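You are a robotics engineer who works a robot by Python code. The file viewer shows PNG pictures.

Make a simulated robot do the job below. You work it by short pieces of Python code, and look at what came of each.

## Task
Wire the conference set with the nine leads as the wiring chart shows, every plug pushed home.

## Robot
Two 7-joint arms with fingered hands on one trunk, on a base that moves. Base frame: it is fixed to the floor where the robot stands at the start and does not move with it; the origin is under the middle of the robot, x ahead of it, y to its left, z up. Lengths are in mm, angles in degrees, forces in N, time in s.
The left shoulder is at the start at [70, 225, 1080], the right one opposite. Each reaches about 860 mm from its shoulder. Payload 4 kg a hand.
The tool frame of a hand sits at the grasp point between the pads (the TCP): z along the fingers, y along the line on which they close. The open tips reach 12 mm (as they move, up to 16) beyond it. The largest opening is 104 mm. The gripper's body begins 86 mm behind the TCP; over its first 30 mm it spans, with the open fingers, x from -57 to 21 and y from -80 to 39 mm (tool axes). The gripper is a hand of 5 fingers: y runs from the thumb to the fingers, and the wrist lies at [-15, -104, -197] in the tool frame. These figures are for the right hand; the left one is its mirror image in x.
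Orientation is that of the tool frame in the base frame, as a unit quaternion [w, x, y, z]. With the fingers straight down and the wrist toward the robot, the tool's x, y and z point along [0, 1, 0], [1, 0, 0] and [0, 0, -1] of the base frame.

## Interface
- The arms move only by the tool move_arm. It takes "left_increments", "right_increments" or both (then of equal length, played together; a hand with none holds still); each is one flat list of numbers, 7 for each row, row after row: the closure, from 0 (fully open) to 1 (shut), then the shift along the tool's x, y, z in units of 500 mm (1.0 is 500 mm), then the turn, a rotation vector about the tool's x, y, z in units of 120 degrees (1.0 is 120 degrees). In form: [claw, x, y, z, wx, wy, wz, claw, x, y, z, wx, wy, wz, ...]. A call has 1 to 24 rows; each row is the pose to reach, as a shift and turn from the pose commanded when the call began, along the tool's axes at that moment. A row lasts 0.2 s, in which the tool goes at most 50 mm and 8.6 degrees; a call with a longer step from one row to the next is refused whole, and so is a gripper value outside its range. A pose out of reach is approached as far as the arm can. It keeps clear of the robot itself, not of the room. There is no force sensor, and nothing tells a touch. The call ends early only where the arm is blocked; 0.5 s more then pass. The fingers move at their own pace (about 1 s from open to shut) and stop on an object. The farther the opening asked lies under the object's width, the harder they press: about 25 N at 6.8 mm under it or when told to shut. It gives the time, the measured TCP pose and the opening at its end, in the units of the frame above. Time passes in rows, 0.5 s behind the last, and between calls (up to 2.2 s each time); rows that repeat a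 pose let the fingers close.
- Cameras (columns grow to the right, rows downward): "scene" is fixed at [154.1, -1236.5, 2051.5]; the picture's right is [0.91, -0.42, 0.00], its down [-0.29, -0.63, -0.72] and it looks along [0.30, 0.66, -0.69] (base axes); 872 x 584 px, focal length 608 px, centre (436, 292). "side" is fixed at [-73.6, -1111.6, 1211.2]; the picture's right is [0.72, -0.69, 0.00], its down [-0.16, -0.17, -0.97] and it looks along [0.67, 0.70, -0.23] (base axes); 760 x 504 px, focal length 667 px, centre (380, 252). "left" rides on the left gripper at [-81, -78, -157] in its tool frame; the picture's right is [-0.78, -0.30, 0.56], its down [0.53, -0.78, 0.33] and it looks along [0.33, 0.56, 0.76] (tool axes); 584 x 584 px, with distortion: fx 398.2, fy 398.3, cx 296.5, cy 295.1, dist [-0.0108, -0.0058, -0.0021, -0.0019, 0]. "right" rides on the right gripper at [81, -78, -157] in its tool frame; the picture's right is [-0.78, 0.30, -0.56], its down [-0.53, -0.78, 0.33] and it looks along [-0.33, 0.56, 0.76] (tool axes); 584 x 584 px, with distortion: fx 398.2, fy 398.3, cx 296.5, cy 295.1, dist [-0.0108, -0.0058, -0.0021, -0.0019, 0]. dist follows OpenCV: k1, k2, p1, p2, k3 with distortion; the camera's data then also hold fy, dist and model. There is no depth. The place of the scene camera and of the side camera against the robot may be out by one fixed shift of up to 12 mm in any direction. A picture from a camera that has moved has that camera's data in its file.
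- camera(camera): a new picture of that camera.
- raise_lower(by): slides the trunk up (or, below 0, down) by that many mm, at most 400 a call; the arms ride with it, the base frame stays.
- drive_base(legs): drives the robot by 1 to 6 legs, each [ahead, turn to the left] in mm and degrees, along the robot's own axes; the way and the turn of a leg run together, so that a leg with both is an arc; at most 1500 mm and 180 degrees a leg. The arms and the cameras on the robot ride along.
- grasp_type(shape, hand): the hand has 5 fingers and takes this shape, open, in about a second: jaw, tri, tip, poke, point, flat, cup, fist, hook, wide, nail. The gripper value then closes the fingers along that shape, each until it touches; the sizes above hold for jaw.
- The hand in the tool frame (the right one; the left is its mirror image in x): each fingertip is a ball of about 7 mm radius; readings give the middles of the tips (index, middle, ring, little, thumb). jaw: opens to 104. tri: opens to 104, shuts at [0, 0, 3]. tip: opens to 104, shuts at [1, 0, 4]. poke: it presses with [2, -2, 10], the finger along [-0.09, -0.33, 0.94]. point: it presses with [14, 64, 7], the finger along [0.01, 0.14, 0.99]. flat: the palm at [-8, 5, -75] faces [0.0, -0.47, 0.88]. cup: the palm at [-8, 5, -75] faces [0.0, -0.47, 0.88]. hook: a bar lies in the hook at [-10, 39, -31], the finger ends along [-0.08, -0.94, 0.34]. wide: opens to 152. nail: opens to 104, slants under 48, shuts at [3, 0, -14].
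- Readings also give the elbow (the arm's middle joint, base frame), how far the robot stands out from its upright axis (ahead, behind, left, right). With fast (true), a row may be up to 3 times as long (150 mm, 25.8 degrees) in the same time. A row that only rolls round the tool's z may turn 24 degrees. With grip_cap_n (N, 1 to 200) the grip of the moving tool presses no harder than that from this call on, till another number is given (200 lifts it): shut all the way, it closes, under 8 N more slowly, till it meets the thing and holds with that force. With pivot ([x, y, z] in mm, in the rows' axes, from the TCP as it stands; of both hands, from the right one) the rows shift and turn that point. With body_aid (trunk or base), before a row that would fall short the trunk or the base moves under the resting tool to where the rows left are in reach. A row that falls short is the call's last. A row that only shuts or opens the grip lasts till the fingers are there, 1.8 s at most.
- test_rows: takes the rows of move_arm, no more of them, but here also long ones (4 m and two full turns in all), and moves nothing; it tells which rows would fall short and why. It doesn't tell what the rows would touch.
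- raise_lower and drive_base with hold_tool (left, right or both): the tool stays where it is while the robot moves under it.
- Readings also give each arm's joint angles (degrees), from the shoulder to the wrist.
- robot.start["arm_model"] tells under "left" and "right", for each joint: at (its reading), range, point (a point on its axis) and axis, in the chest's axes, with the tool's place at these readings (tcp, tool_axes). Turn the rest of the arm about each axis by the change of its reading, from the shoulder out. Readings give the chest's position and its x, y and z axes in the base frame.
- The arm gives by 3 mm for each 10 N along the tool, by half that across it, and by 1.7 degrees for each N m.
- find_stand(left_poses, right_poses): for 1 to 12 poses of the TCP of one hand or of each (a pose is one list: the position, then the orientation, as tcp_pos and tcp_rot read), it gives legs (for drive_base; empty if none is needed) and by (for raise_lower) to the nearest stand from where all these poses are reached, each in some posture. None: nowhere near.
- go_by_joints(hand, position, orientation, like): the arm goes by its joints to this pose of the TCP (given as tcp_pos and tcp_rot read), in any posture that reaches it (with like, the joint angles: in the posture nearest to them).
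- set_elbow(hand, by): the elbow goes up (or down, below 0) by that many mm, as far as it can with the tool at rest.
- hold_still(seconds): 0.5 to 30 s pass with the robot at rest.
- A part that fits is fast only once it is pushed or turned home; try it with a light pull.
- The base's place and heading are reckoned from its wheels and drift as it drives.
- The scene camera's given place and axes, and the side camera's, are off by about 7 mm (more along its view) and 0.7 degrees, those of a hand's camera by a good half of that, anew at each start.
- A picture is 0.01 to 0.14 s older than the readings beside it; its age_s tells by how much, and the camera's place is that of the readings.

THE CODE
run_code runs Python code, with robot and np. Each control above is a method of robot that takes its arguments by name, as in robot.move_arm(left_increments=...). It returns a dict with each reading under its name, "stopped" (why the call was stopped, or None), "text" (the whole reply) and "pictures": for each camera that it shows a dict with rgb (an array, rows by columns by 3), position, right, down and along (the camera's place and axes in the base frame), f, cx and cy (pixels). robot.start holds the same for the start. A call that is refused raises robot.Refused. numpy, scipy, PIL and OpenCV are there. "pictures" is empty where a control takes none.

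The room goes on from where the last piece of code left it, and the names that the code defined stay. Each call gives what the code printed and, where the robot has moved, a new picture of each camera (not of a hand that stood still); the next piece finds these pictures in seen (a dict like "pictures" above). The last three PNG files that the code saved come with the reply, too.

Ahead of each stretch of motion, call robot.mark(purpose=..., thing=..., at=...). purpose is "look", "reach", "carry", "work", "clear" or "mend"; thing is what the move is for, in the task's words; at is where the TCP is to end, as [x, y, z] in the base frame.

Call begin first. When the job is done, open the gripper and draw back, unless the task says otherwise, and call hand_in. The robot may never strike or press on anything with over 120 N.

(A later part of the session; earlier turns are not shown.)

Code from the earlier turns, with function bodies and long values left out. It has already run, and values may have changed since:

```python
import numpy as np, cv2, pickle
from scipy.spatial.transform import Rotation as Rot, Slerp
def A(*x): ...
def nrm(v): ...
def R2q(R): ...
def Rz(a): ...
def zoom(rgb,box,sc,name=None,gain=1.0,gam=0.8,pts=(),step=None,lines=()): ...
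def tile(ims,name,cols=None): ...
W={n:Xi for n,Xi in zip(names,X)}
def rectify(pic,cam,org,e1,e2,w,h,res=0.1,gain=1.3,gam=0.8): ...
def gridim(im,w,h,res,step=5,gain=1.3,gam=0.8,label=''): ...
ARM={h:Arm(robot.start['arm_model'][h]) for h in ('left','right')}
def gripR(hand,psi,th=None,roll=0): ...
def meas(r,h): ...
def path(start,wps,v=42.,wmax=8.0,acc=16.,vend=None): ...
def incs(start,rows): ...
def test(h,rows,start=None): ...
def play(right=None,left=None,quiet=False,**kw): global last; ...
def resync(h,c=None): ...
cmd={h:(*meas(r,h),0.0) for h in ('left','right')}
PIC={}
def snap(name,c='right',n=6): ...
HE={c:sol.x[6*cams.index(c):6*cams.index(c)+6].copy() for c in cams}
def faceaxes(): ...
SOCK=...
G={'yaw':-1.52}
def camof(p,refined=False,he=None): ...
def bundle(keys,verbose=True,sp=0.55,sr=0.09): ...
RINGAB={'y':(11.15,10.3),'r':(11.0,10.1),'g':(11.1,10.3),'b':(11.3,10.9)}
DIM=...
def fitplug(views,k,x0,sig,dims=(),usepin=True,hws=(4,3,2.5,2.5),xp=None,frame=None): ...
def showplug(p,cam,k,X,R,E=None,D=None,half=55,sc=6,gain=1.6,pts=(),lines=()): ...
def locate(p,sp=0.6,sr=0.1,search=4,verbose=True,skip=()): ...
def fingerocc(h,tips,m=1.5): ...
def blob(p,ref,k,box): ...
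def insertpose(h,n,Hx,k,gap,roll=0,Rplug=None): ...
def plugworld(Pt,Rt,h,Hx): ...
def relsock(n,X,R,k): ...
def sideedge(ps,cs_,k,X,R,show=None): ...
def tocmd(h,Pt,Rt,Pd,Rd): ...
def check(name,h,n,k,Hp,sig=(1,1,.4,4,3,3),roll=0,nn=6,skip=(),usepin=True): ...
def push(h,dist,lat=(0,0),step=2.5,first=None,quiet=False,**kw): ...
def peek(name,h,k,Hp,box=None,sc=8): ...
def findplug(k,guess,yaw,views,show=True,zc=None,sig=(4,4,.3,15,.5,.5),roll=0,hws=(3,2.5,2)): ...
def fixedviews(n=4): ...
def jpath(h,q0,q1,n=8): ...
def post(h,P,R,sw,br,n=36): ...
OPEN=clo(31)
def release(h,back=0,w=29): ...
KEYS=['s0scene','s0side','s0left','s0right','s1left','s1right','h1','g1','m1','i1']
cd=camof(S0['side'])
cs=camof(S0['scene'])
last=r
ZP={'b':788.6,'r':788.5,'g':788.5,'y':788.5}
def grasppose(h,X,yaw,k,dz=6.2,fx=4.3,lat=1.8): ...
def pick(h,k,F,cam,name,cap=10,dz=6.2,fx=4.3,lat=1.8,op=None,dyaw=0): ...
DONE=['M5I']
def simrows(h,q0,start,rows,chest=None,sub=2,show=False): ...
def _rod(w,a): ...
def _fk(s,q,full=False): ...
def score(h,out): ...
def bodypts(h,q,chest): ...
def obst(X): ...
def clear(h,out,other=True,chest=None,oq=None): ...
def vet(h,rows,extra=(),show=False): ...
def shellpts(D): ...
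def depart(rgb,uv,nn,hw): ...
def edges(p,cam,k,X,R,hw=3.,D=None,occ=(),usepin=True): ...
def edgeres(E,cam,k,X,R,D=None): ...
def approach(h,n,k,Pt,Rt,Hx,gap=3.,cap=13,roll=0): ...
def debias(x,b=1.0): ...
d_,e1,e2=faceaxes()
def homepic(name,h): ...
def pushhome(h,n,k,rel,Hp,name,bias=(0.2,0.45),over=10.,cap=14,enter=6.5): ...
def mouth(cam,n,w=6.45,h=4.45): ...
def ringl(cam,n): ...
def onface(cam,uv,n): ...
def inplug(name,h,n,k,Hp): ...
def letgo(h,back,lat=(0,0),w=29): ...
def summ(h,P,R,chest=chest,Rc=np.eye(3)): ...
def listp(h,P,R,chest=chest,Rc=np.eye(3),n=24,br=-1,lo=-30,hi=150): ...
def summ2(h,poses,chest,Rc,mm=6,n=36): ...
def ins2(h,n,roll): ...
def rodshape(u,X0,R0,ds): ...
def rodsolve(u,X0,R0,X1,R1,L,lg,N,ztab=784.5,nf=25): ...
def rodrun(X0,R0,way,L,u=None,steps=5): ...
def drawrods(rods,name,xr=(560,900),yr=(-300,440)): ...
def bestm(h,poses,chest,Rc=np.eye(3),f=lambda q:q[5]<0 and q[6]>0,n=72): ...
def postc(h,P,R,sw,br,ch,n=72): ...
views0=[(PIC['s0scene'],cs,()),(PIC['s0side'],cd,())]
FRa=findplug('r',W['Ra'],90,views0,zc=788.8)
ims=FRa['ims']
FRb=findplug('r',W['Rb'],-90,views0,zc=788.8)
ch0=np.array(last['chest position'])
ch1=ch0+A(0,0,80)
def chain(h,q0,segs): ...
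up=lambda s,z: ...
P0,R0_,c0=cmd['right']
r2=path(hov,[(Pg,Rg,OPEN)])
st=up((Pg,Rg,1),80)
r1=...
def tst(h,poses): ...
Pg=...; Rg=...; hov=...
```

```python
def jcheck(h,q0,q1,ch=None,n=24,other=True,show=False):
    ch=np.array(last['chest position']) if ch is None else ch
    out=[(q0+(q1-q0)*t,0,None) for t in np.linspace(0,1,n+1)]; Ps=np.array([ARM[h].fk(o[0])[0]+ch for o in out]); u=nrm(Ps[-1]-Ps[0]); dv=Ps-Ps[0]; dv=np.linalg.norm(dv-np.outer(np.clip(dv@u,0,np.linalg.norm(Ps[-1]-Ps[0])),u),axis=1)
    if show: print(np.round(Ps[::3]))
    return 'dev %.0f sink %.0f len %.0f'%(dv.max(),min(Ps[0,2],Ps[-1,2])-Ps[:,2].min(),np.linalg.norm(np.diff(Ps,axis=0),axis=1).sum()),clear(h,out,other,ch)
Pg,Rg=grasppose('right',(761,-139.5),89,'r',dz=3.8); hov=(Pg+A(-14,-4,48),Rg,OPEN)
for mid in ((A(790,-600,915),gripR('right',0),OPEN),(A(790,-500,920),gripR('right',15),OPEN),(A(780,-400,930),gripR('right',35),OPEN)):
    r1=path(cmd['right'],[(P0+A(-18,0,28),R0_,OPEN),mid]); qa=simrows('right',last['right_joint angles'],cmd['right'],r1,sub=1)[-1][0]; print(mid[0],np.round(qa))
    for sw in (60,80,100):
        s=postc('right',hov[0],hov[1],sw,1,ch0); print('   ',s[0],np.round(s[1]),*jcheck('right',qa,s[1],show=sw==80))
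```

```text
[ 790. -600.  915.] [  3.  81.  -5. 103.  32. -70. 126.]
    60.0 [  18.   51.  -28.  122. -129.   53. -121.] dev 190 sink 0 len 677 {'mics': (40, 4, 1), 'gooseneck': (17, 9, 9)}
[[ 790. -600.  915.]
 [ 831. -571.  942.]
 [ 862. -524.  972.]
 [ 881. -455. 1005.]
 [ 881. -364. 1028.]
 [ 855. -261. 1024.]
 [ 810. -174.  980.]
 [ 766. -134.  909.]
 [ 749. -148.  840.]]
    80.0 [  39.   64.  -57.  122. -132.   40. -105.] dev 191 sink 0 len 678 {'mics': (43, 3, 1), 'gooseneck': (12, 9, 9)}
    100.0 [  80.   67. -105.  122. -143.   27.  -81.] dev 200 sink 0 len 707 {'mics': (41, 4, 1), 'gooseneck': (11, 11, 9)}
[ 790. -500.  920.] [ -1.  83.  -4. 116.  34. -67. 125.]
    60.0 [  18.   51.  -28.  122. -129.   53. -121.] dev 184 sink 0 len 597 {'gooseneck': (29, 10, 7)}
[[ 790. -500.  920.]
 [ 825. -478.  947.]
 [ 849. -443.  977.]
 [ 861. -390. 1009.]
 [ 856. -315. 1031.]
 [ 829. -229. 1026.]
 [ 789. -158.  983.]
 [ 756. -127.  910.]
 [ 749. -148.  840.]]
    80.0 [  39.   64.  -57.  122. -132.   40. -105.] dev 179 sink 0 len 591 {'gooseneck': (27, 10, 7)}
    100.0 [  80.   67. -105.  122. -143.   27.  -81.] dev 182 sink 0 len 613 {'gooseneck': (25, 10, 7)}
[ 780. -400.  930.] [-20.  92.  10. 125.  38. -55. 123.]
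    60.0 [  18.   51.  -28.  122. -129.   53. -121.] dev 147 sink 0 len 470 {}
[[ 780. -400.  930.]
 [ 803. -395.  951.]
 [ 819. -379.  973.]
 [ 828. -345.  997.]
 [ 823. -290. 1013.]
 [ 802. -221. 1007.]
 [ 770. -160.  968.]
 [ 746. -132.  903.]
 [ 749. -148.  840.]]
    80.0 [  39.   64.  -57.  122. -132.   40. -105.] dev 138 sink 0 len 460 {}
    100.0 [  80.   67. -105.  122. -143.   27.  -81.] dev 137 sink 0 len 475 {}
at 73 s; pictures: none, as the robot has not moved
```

```python
s=postc('right',hov[0],hov[1],95,1,ch0); print(np.round(s[1]),s[2])
for mid in ((A(750,-600,905),gripR('right',0),OPEN),(A(750,-550,905),gripR('right',10),OPEN),(A(760,-500,905),gripR('right',15),OPEN)):
    r1=path(cmd['right'],[(P0+A(-18,0,26),R0_,OPEN),mid]); out=simrows('right',last['right_joint angles'],cmd['right'],r1,sub=1); qa=out[-1][0]; print(mid[0],len(r1),np.round(qa),clear('right',out),test('right',r1))
    print('   ',*jcheck('right',qa,s[1]))
st=up((Pg,Rg,1),80); s2=postc('right',Pg,Rg,95,1,ch0)
for roll in (40,45,55):
    Pi,Ri=insertpose('right','CSPK',A(4.3,2,-4,0,0,0),'r',20,roll)
    r3=path(st,[(A(765,60,875),gripR('right',70,None,roll*.3),1),(A(785,170,868),gripR('right',30,None,roll*.9),1),(Pi,Ri,1)]); r4=path((Pi,Ri,1),[(Pi+d_*60,Ri,1)],v=10)
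    o=chain('right',s2[1],[('carry',st,r3,ch1),('push',(Pi,Ri,1),r4,ch1)]); print(np.round([x[0][4] for x in o[0]]),np.round([x[0][1] for x in o[0]]))
```

```text
[  70.   67.  -93.  122. -139.   30.  -89.] [ 464.08 -520.68 1067.41]
[ 750. -600.  905.] 5 [-21.  71.  23. 110.  28. -74. 119.] {'mics': (8, 0, 1), 'plinth': (30, 0, 0), 'gooseneck': (41, 0, 20)} every row is in reach
    dev 223 sink 0 len 756 {'gooseneck': (10, 11, 7)}
[ 750. -550.  905.] 6 [-29.  72.  28. 116.  30. -69. 117.] {'mics': (8, 0, 1), 'plinth': (29, 0, 0), 'gooseneck': (42, 0, 20)} every row is in reach
    dev 206 sink 0 len 697 {'gooseneck': (27, 10, 7)}
[ 760. -500.  905.] 7 [-26.  77.  21. 120.  30. -68. 122.] {'mics': (8, 0, 1), 'plinth': (29, 0, 0), 'gooseneck': (42, 0, 20)} every row is in reach
    dev 191 sink 0 len 632 {'gooseneck': (38, 10, 7)}
carry 17 rows q [  52.  -14.  -73.   70. -164.   93.    7.] el [ 580. -128. 1008.] err 0.0 m 0 mend 0 step 9 el 991 {}
push 7 rows q [  57.  -17.  -70.   54. -162.   84.    1.] el [ 591. -110. 1034.] err 0.0 m 0 mend 2 step 3 el 1010 {'plinth': (3, 6, 0), 'stack': (-3, 6, 1)}
[-147. -149. -152. -154. -155. -156. -156. -156. -156. -157. -157. -158. -161. -164. -164. -163. -164.] [ 61.  57.  51.  43.  34.  25.  18.  13.   8.   4.   0.  -3.  -6.  -9. -11. -13. -14.]
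carry 18 rows q [  50.  -11.  -72.   73. -164.   90.    8.] el [ 578. -143.  999.] err 0.0 m 0 mend 0 step 9 el 988 {}
push 7 rows q [  55.  -14.  -69.   59. -161.   81.    2.] el [ 591. -126. 1024.] err 0.0 m 1 mend 3 step 3 el 1001 {'plinth': (2, 6, 0), 'stack': (-3, 6, 1)}
[-147. -149. -151. -152. -153. -154. -154. -153. -153. -153. -154. -154. -155. -158. -161. -161. -163. -164.] [ 61.  58.  51.  44.  36.  28.  21.  15.  11.   7.   4.   1.  -2.  -4.  -7.  -8. -10. -11.]
carry 18 rows q [  46.   -6.  -69.   79. -164.   82.   11.] el [ 569. -169.  980.] err 0.0 m 0 mend 0 step 9 el 977 {}
push 7 rows q [  51.   -9.  -66.   65. -160.   75.    5.] el [ 585. -153. 1004.] err 0.0 m 1 mend 4 step 2 el 982 {'plinth': (0, 6, 0), 'stack': (-3, 6, 1)}
[-147. -149. -150. -150. -150. -150. -149. -148. -147. -147. -147. -147. -148. -151. -156. -161. -164. -164.] [61. 57. 51. 43. 35. 27. 21. 17. 13. 10.  7.  5.  2.  0. -2. -4. -6. -6.]
at 73 s; pictures: scene, side
```

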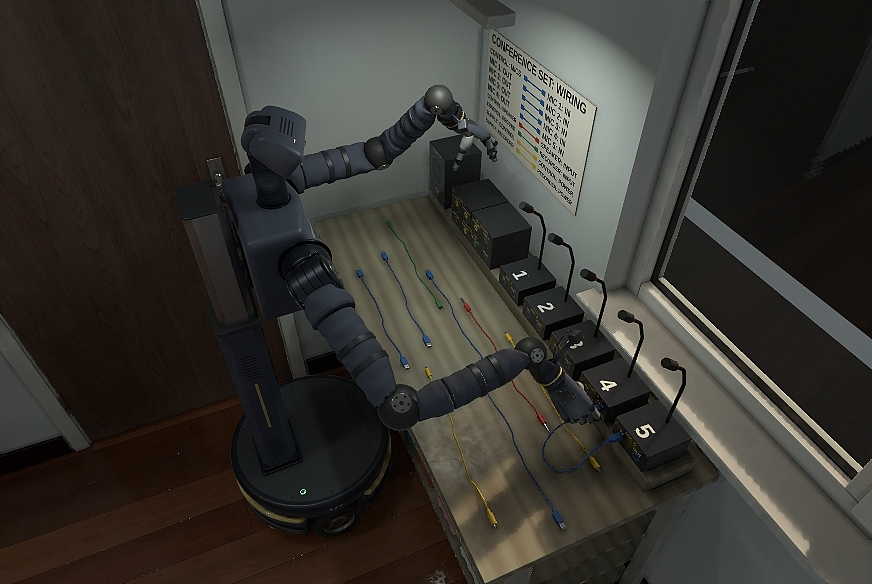

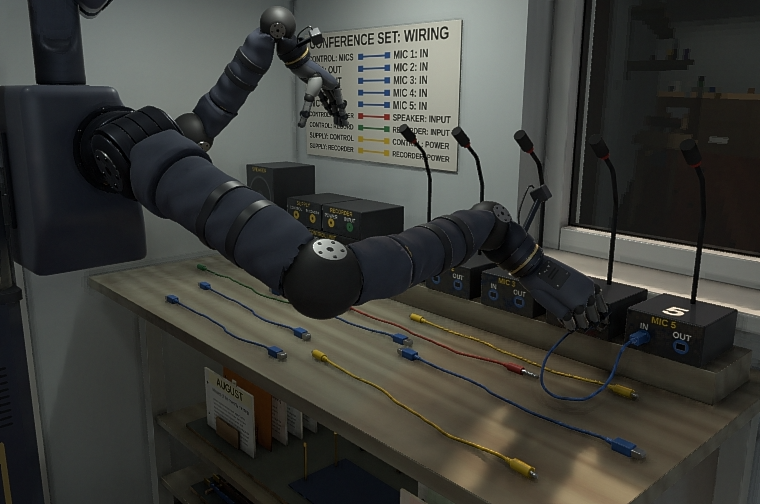

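```python
def gojoints(h,pose,like):
    global last
    r=robot.go_by_joints(hand=h,position=[float(v) for v in pose[0]],orientation=R2q(pose[1]),like=[float(v) for v in like]); last=r; cmd[h]=(pose[0].copy(),pose[1].copy(),cmd[h][2])
    P,R=meas(r,h); print('joints',r['stopped'],'t',r['clock'],P-pose[0],np.round(r[h+'_joint angles']),np.round(r[h+'_elbow']),'cz',r['chest position'][2]); return r
mid=(A(762,-460,908),gripR('right',20),OPEN)
r1=path(cmd['right'],[(P0+A(-18,0,26),R0_,OPEN),mid]); print(test('right',r1))
robot.mark(purpose='clear',thing='blue lead at MIC 4 OUT',at=[float(v) for v in mid[0]])
play(right=r1)
qa=np.array(last['right_joint angles']); s=postc('right',hov[0],hov[1],100,1,np.array(last['chest position'])); jc=jcheck('right',qa,s[1]); print(np.round(s[1]),jc)
if all(v[0]>30 for v in jc[1].values()):
    robot.mark(purpose='reach',thing='red lead, first plug',at=[float(v) for v in hov[0]])
    gojoints('right',hov,s[1])
```

```text
every row is in reach
r t75.0 [ 762.1 -459.8  908.9] err [0.1 0.2 0.9] [0.01 0.06 0.11] w 33.0 q [ -2.  99. -17. 124.  30. -57. 144.] el [ 348. -551. 1169.] cz 1122.7
[  80.   66. -105.  122. -144.   27.  -81.] ('dev 120 sink 0 len 471', {})
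joints None t 80.0 [ 0.28 -1.27  0.6 ] [  77.   67. -101.  122. -141.   28.  -84.] [ 470. -521. 1082.] cz 1120.2
at 80 s; pictures: scene, right, side
```

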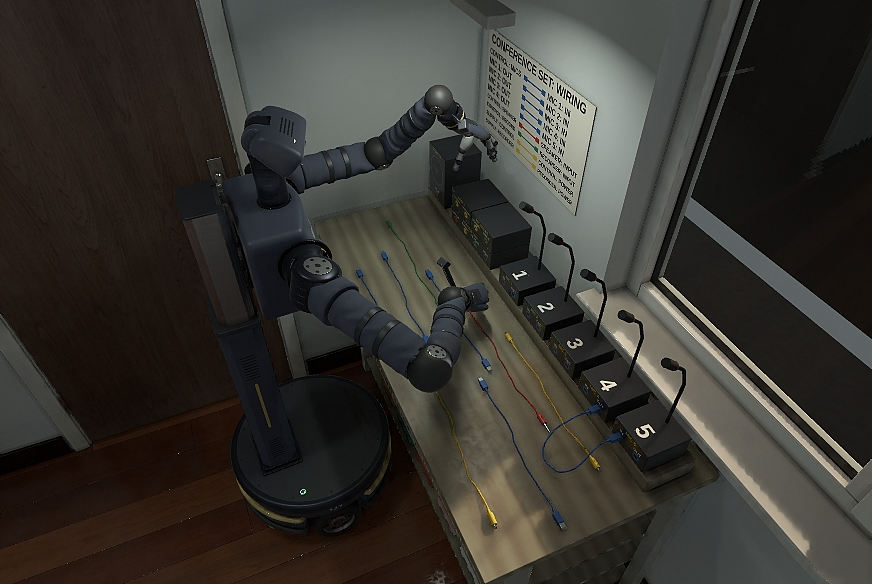

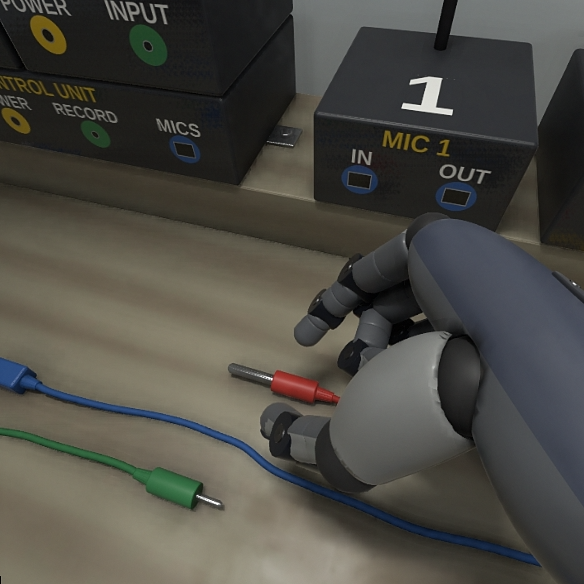

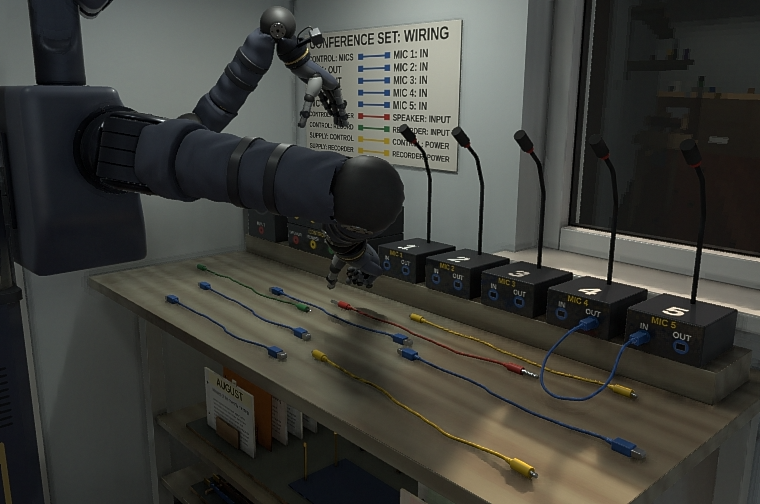

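```python
p=snap('hRa','right',8); cam=locate(p,1.5,0.15,skip=DONE)
for n,f in p['rings'].items(): print(n,f['ab'],f['rms'])
ims=[]
for k,nm,yw in (('r','Ra',89),('g','Gb',-92)):
    F=findplug(k,W[nm],yw,[(p,cam,())],show=False,zc=788.8,sig=(4,4,.1,15,.3,.01))
    F=fitplug([(p,cam,())],k,F['x'],(4,4,.1,15,.3,.01),dims=('L','w','pl','pw'),hws=(3,2.5,2,2)); print(F['x'],F['sd'],F['mad'])
    ims.append(showplug(p,cam,k,F['X'],F['R'],F['Es'][0],D=F['D'],half=65,sc=7)); c=cam.proj(F['X']+F['R'][:,0]*8); ims.append(zoom(p['rgb'],(c[0]-65,c[1]-65,c[0]+65,c[1]+65),7,None,1.6))
tile(ims,'a.png',2)
tile([gridim(rectify(p,cam,W[n],faceaxes()[1],faceaxes()[2],30,30,0.06),30,30,0.06,label=n) for n in ('RECP','RECI','CREC','CP')],'b.png',4)
```

```text
located [ 0.78 -0.38  0.23 -0.    0.06  0.07] {'CP': ([0.04, 0.03], 60), 'CREC': ([0.12, 0.01], 72), 'RECP': ([-0.07, -0.01], 72), 'CMIC': ([-0.03, -0.08], 64), 'RECI': ([-0.03, 0.02], 72), 'M1I': ([0.03, 0.05], 65), 'M1O': ([-0.02, 0.01], 67)}
CP [11.06 10.04] 0.04788320089459449
CREC [10.93 10.12] 0.06124083099283319
RECP [11.07 10.09] 0.043973112831608735
CMIC [11.18 10.23] 0.09594504546557252
RECI [11.02 10.15] 0.048704769936136795
M1I [11.   10.23] 0.11994272089517127
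M1O [11.03 10.2 ] 0.12383477378239725
plug [ 761.91 -139.18  788.78   88.46    0.      0.  ] sd [0.09 0.1  0.1  0.64 0.3  0.01] mad 0.31
[ 761.7  -138.89  788.78   88.46   -0.01    0.     12.75    6.09   29.35    3.09] [0.06 0.12 0.1  0.22 0.3  0.01 0.12 0.05 0.31 0.09] 0.042687093236400235
plug [692.46 -92.79 788.79 -91.93  -0.01  -0.  ] sd [0.06 0.15 0.1  0.47 0.3  0.01] mad 0.32
[692.24 -92.79 788.79 -91.84  -0.03  -0.    13.     6.14  14.4    0.73] [0.05 0.98 0.1  0.21 0.3  0.01 0.97 0.04 0.53 0.18] 0.051565587779365846
at 80 s; pictures: a.png, b.png
```

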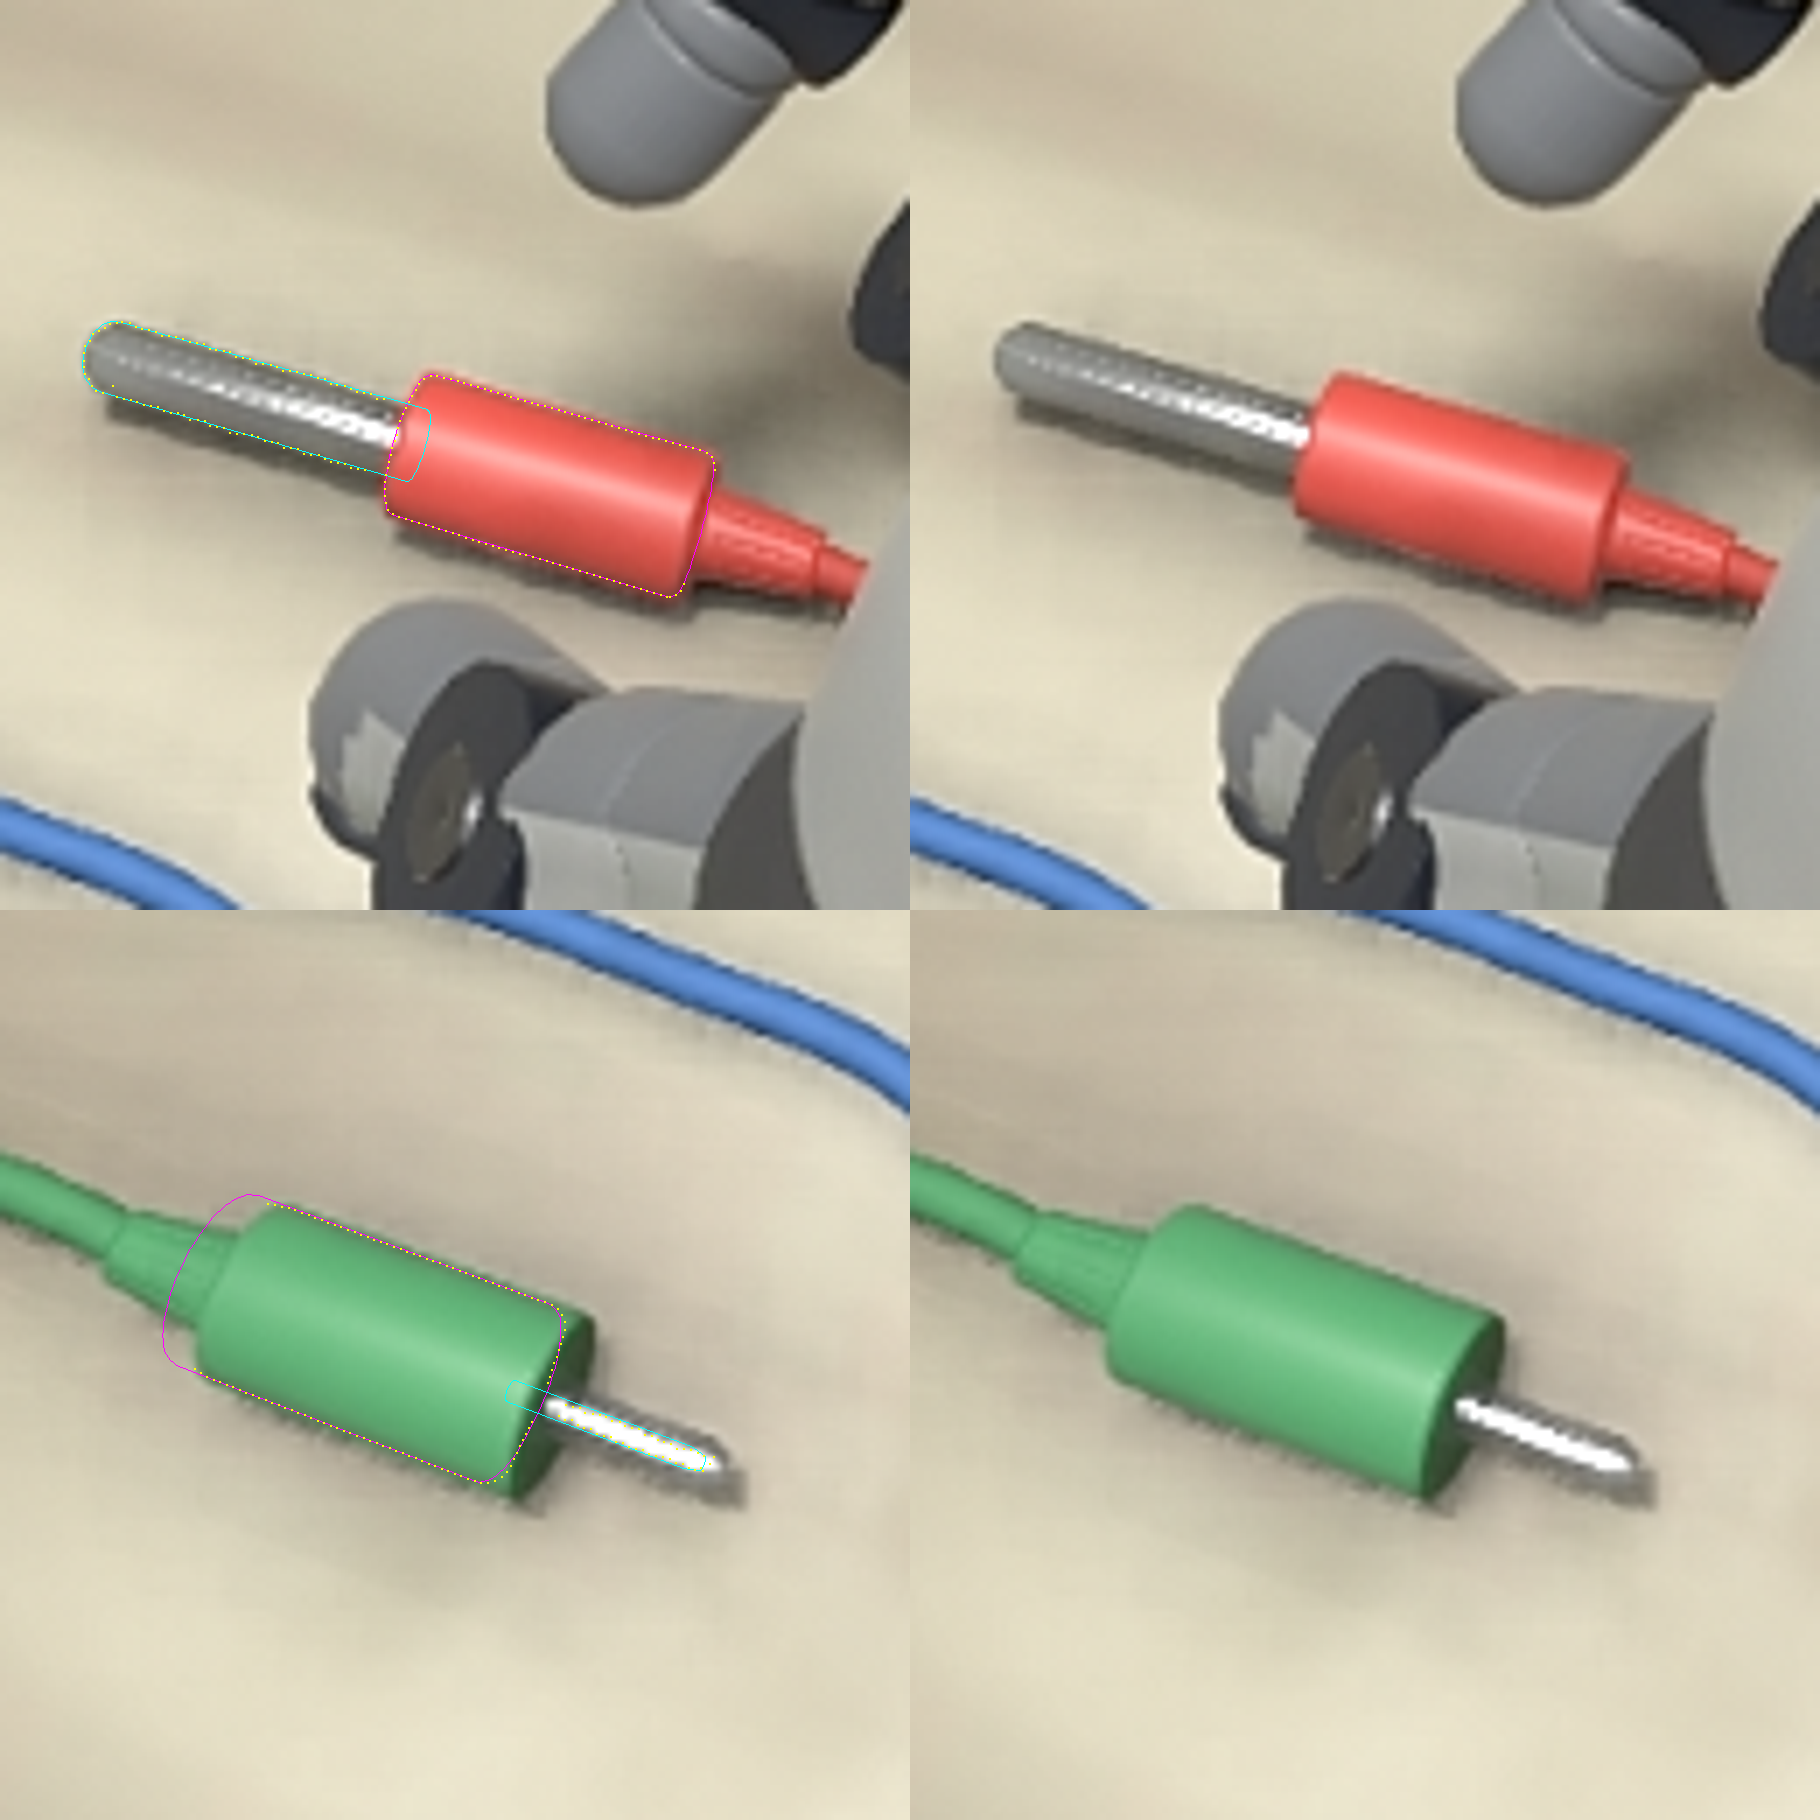

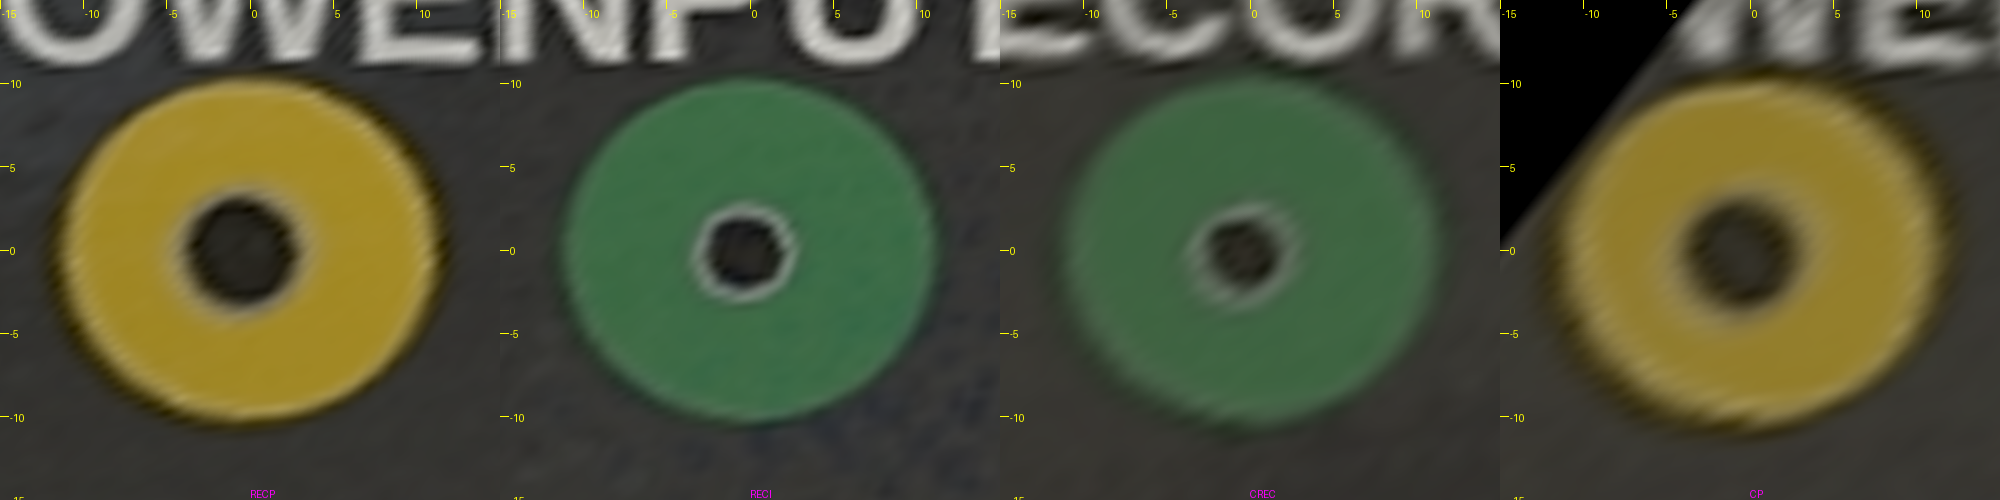

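```python
for k in 'rgy': DIM[k].update(L=12.8,w=6.08,h=6.08,r=0.6); ZP[k]=788.4
DIM['r'].update(pl=29.4,pw=3.1); RINGAB.update(b=(11.1,10.3),g=(11.0,10.15),y=(11.05,10.1))
KEYS.append('hRa'); bundle(KEYS,verbose=False,sp=1.0,sr=0.12); print({n:np.round(W[n],1).tolist() for n in SOCK[:11]},HE['right'],G)
cs=camof(PIC['s0scene']); cd=camof(PIC['s0side'])
cam=camof(p,True)
F=findplug('r',W['Ra'],88.5,[(p,cam,())],show=False,zc=ZP['r'],sig=(4,4,.1,15,.3,.01))
F=fitplug([(p,cam,())],'r',F['x'],(4,4,.1,15,.3,.01),hws=(2.5,2,2)); print(F['x'],F['mad'])
robot.mark(purpose='reach',thing='red lead, first plug',at=[float(v) for v in grasppose('right',F['X'],F['x'][3],'r',dz=4.)[0]])
H=pick('right','r',F,cam,'gRa',cap=10,dz=4.0,fx=4.3,lat=1.5)
```

```text
{'SPK': [884.3, 331.8, 855.6], 'CSPK': [879.9, 177.1, 855.5], 'SUPC': [879.8, 173.1, 918.1], 'CP': [877.9, 107.2, 855.6], 'SUPR': [877.9, 107.3, 918.1], 'CREC': [876.0, 37.2, 855.5], 'RECP': [875.9, 37.0, 918.1], 'CMIC': [873.9, -32.7, 855.6], 'RECI': [874.1, -28.9, 918.1], 'M1I': [870.6, -149.7, 855.5], 'M1O': [869.0, -205.7, 855.6]} [-1.71 -0.49  7.03 -0.    0.04 -0.15] {'yaw': np.float64(-1.6272882954274877), 'boff': array([ 0.43, -0.35,  0.01]), 'x0': np.float64(874.8539748696122), 'zl': np.float64(855.5553783537724), 'zu': np.float64(918.0854913069699)}
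plug [ 761.65 -138.83  788.4    88.26    0.     -0.  ] sd [0.07 0.1  0.1  0.43 0.3  0.01] mad 0.02
[ 761.62 -138.83  788.4    88.45   -0.01    0.  ] 0.044835382324549734
r t83.5 [ 764.5 -144.2  792.8] err [0.45 0.34 0.17] [-0.    0.07  0.08] w 8.7 q [  68.   62.  -99.  115. -150.   25.  -80.] el [ 484. -508. 1053.] cz 1120.2
[[0.9, 9.7, 4.2], [-10.0, -4.4, -51.9], [-24.9, -7.2, -60.0], [-35.7, -7.9, -66.0], [-0.6, -10.4, 1.6]]
located [-0.92  1.06 -0.11  0.04 -0.01  0.04] {'CREC': ([0.04, 0.0], 72), 'CMIC': ([-0.02, -0.02], 66), 'M1I': ([-0.01, 0.08], 72), 'M1O': ([0.02, -0.07], 72)}
true-target [0.13 0.36 0.87]
in hand [ 3.74  0.75 -4.8   1.61 -0.27 -0.  ] sd [0.14 0.2  0.39 0.38 0.65 0.01] mad 0.08 165 tip [45.92  1.94 -5.  ]
at 83 s; pictures: scene, right, side, a.png
```

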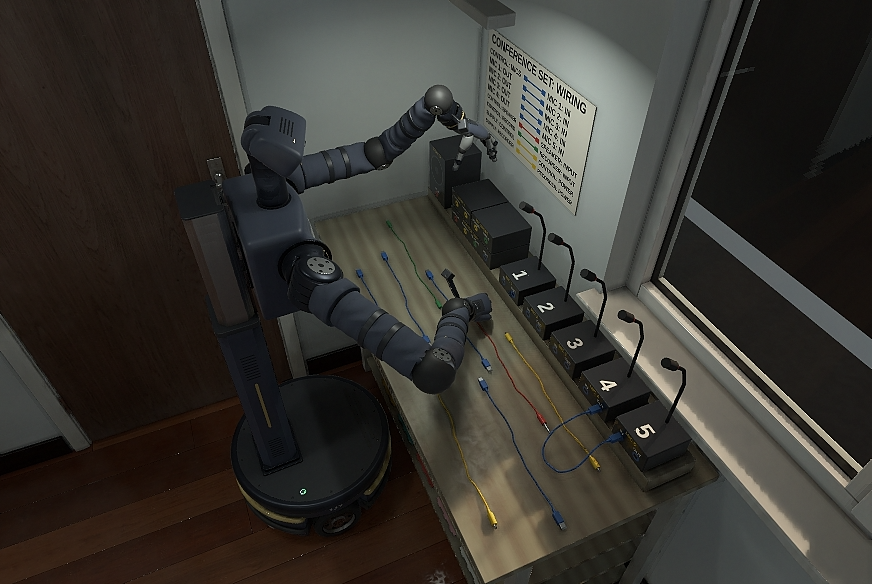

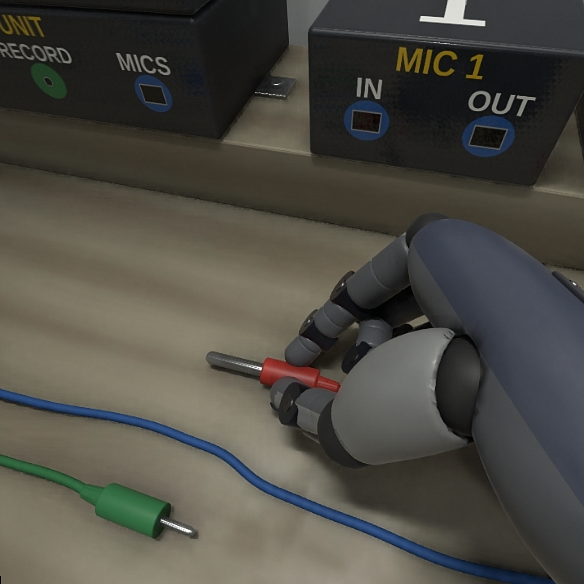

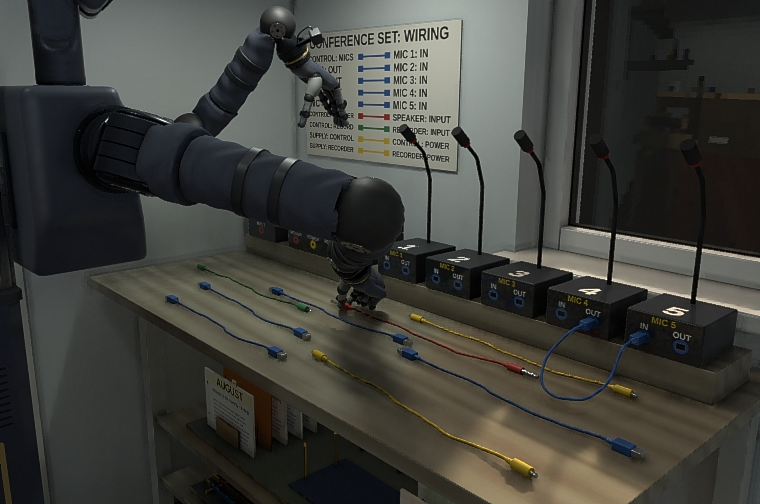

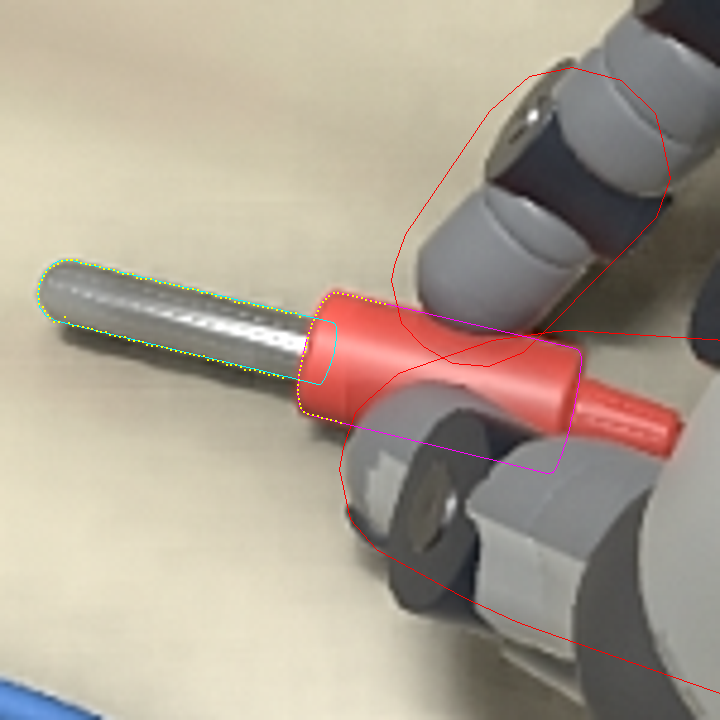

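```python
HR=H['x'].copy(); st=up(cmd['right'],80); ch1=np.array(last['chest position'])+A(0,0,80)
def carryR(st,roll,Hx):
    Pi,Ri=insertpose('right','CSPK',Hx,'r',18,roll)
    return path(st,[(A(766,50,872),gripR('right',80,None,roll*.25),1),(A(780,182,866),gripR('right',42,None,roll*.75),1),(Pi,Ri,1)],v=36,acc=10,vend=6),Pi,Ri
for roll in (40,47,55):
    r3,Pi,Ri=carryR(st,roll,HR); ex=[(Pi+d_*30,Ri,1),(Pi+d_*58,Ri,1),(Pi+d_*58,Rz(-10)@Ri,1)]
    o=chain('right',last['right_joint angles'],[('carry',st,r3,ch1)]); print(roll,test('right',[up(s_,-80) for s_ in r3[::-1][::2][::-1]+ex]))
```

```text
carry 22 rows q [  53.  -14.  -73.   68. -162.   93.    8.] el [ 584. -124. 1016.] err 0.0 m 2 mend 2 step 7 el 1014 {}
40 right hand would fall short: row 14 (row 14: the arm would meet the robot's body; short by 0.0 mm and 3.0 degrees; the last pose is in reach with the trunk moved by -100.0 mm; with body_aid the robot looks for a place from which the rows are in reach)
carry 22 rows q [  52.  -10.  -74.   73. -159.   88.   12.] el [ 586. -148. 1009.] err 0.0 m 5 mend 5 step 7 el 1009 {}
47 every row is in reach
carry 22 rows q [  51.   -6.  -74.   78. -158.   81.   16.] el [ 587. -173. 1001.] err 0.0 m 6 mend 6 step 7 el 1001 {}
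55 every row is in reach
at 83 s; pictures: scene, side
```

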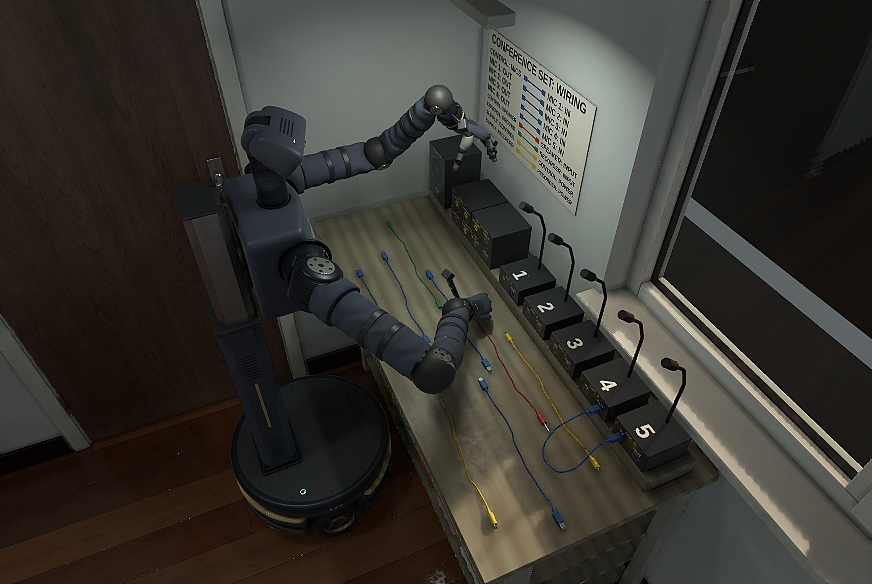

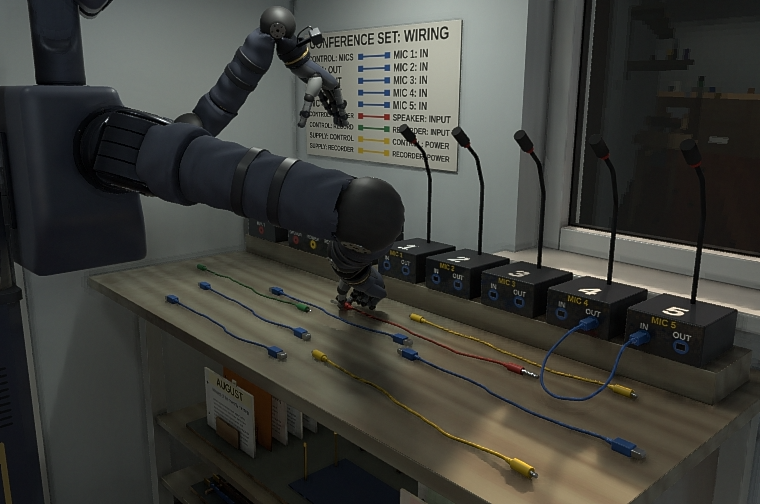

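```python
def lift(by):
    global last
    r=robot.raise_lower(by=by); last=r
    for h in cmd: cmd[h]=up(cmd[h],by)
    print('trunk',r['stopped'],r['chest position'],{h:meas(r,h)[0]-cmd[h][0] for h in cmd}); return r
robot.mark(purpose='reach',thing='red lead, second plug (left hand takes its pinch shape)',at=[float(v) for v in cmd['left'][0]])
last=robot.grasp_type(shape='tip',hand='left'); print(last['left_fingertips'],last['right_gripper_width'])
ROLL=48; r3,Pi,Ri=carryR(up(cmd['right'],72),ROLL,HR)
robot.mark(purpose='carry',thing='red lead to CONTROL SPEAKER',at=[float(v) for v in Pi])
lift(72)
tt=test('right',r3); print(tt)
if 'every' in tt:
    play(right=r3,left=[(cmd['left'][0],cmd['left'][1],OPEN*min(1,(i+1)/5)) for i in range(5)],grip_cap_n=10)
    print(last['right_fingertips'])
```

```text
[[0.3, 57.4, 2.9], [8.6, -4.7, -42.0], [24.5, -6.6, -50.6], [36.0, -9.1, -54.9], [0.1, -59.3, 1.4]] 8.0
trunk None [259.1, -0.3, 1192.8] {'left': array([-0.9,  1.3, -1.3]), 'right': array([-0.55,  0.04, -0.13])}
every row is in reach
r t90.7 [814.4 175.9 858.8] err [-1.44  0.93  0.54] [ 0.02 -0.18 -0.1 ] w 0.0 q [  67.   -8.  -91.   74. -141.   81.   25.] el [ 626. -159. 1066.] cz 1193.3
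l t90.7 [ 867.3   47.3 1210.8] err [-0.8  0.8 -0.7] [0. 0. 0.] w 31.1 q [  86.    6.  -40.   81.   36. -115.   43.] el [ 658.  249. 1183.] cz 1193.3
[[4.3, 4.6, 3.9], [-8.6, -2.5, -59.2], [-25.1, -3.7, -65.9], [-37.7, -4.9, -70.9], [0.3, -5.4, 3.0]]
at 91 s; pictures: scene, right, left, side
```

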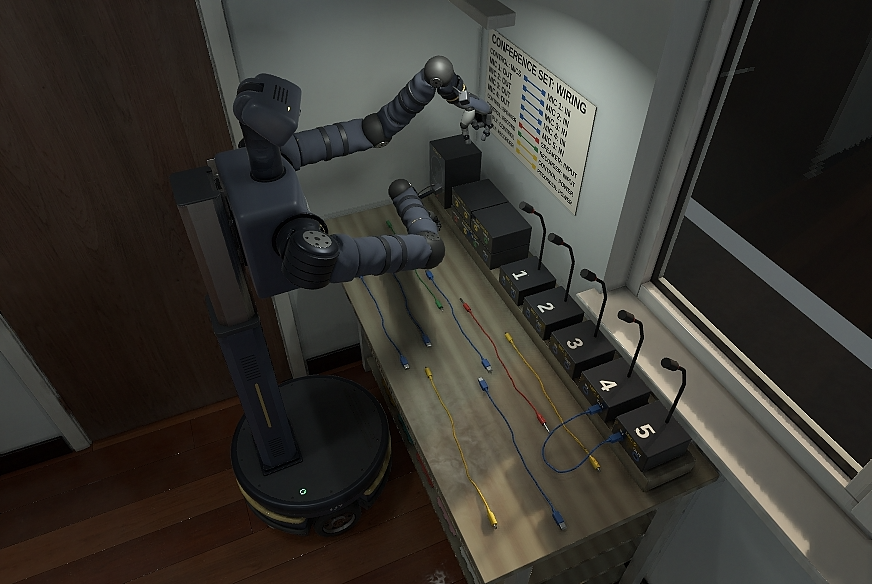

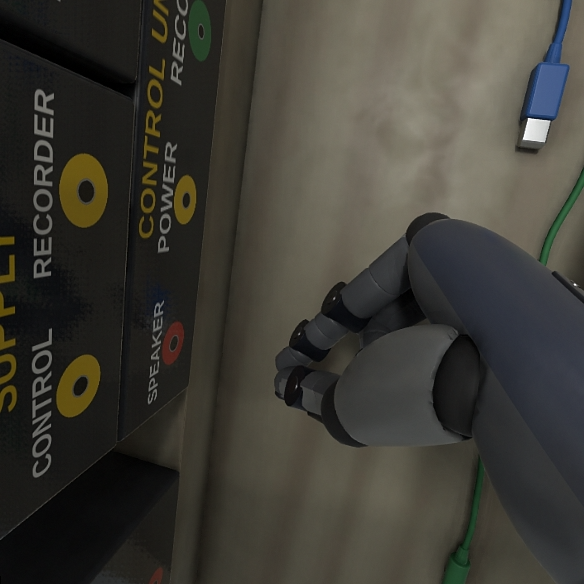

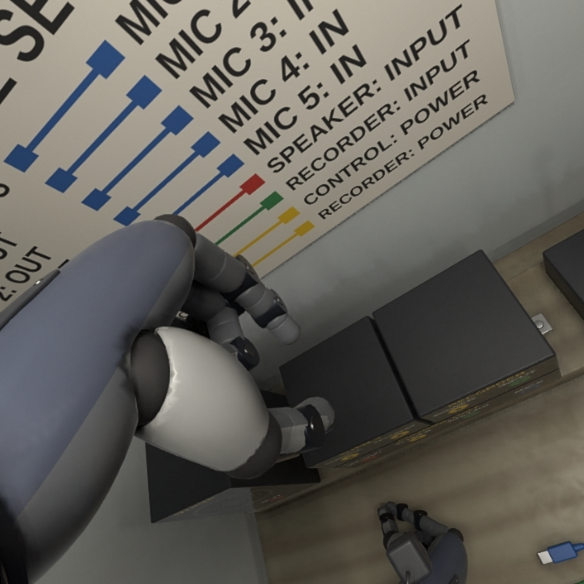

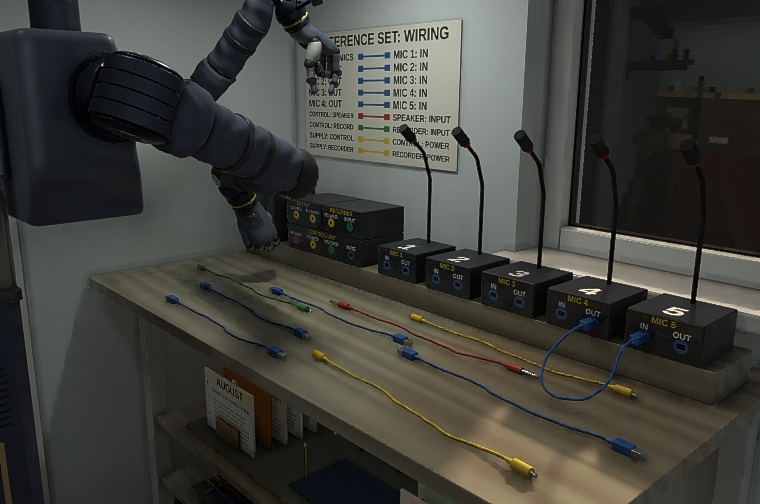

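```python
p=snap('eCSPK','right',10); cam=locate(p,1.5,0.15,skip=DONE)
for n,f in p['rings'].items(): print(n,f['ab'],'%.2f %.2f'%(f['rms'],f['graz']))
KEYS.append('eCSPK'); bundle(KEYS,verbose=False,sp=1.0,sr=0.12); print({n:np.round(W[n],1).tolist() for n in SOCK[:11]},HE['right'],p['dpose'])
cs=camof(PIC['s0scene']); cd=camof(PIC['s0side']); cam=camof(p,True)
tile([gridim(rectify(p,cam,W[n],faceaxes()[1],faceaxes()[2],30,30,0.06),30,30,0.06,gain=2.5,label=n) for n in ('CSPK','SUPC','SUPR','CP')],'b.png',4)
fv=fixedviews(); FRa=findplug('r',A(761.6,-138.8,0),88.5,fv,zc=ZP['r'],sig=(4,4,.1,3,.3,.01),show=False)
tile(FRa['ims']+[zoom(p['rgb'],(250,260,400,430),4,None,3)],'a.png')
```

```text
located [ 0.37  1.1   0.27 -0.09  0.05 -0.04] {'CSPK': ([-0.01, 0.03], 72), 'SUPC': ([0.03, 0.01], 72), 'CP': ([-0.04, 0.01], 72), 'SUPR': ([0.01, -0.05], 72), 'CREC': ([0.01, 0.05], 60)}
CSPK [10.98 10.15] 0.06 0.44
SUPC [11.03 10.15] 0.04 0.58
CP [10.99 10.13] 0.04 0.48
SUPR [11.12 10.16] 0.06 0.65
CREC [11.01 10.14] 0.07 0.45
{'SPK': [884.1, 331.6, 855.2], 'CSPK': [879.7, 177.0, 855.2], 'SUPC': [879.6, 173.0, 917.7], 'CP': [877.7, 107.1, 855.2], 'SUPR': [877.8, 107.2, 917.7], 'CREC': [875.8, 37.1, 855.1], 'RECP': [875.8, 36.9, 917.7], 'CMIC': [873.7, -32.8, 855.2], 'RECI': [873.9, -29.1, 917.7], 'M1I': [870.5, -149.8, 855.2], 'M1O': [868.9, -205.8, 855.2]} [-1.74 -0.07  7.3   0.02  0.04 -0.16] [ 0.16  0.53  0.11 -0.04  0.02 -0.01]
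plug [ 761.29 -138.93  788.41   88.78   -0.      0.  ] sd [0.57 1.06 0.1  2.35 0.3  0.01] mad 0.15
at 91 s; pictures: b.png, a.png
```

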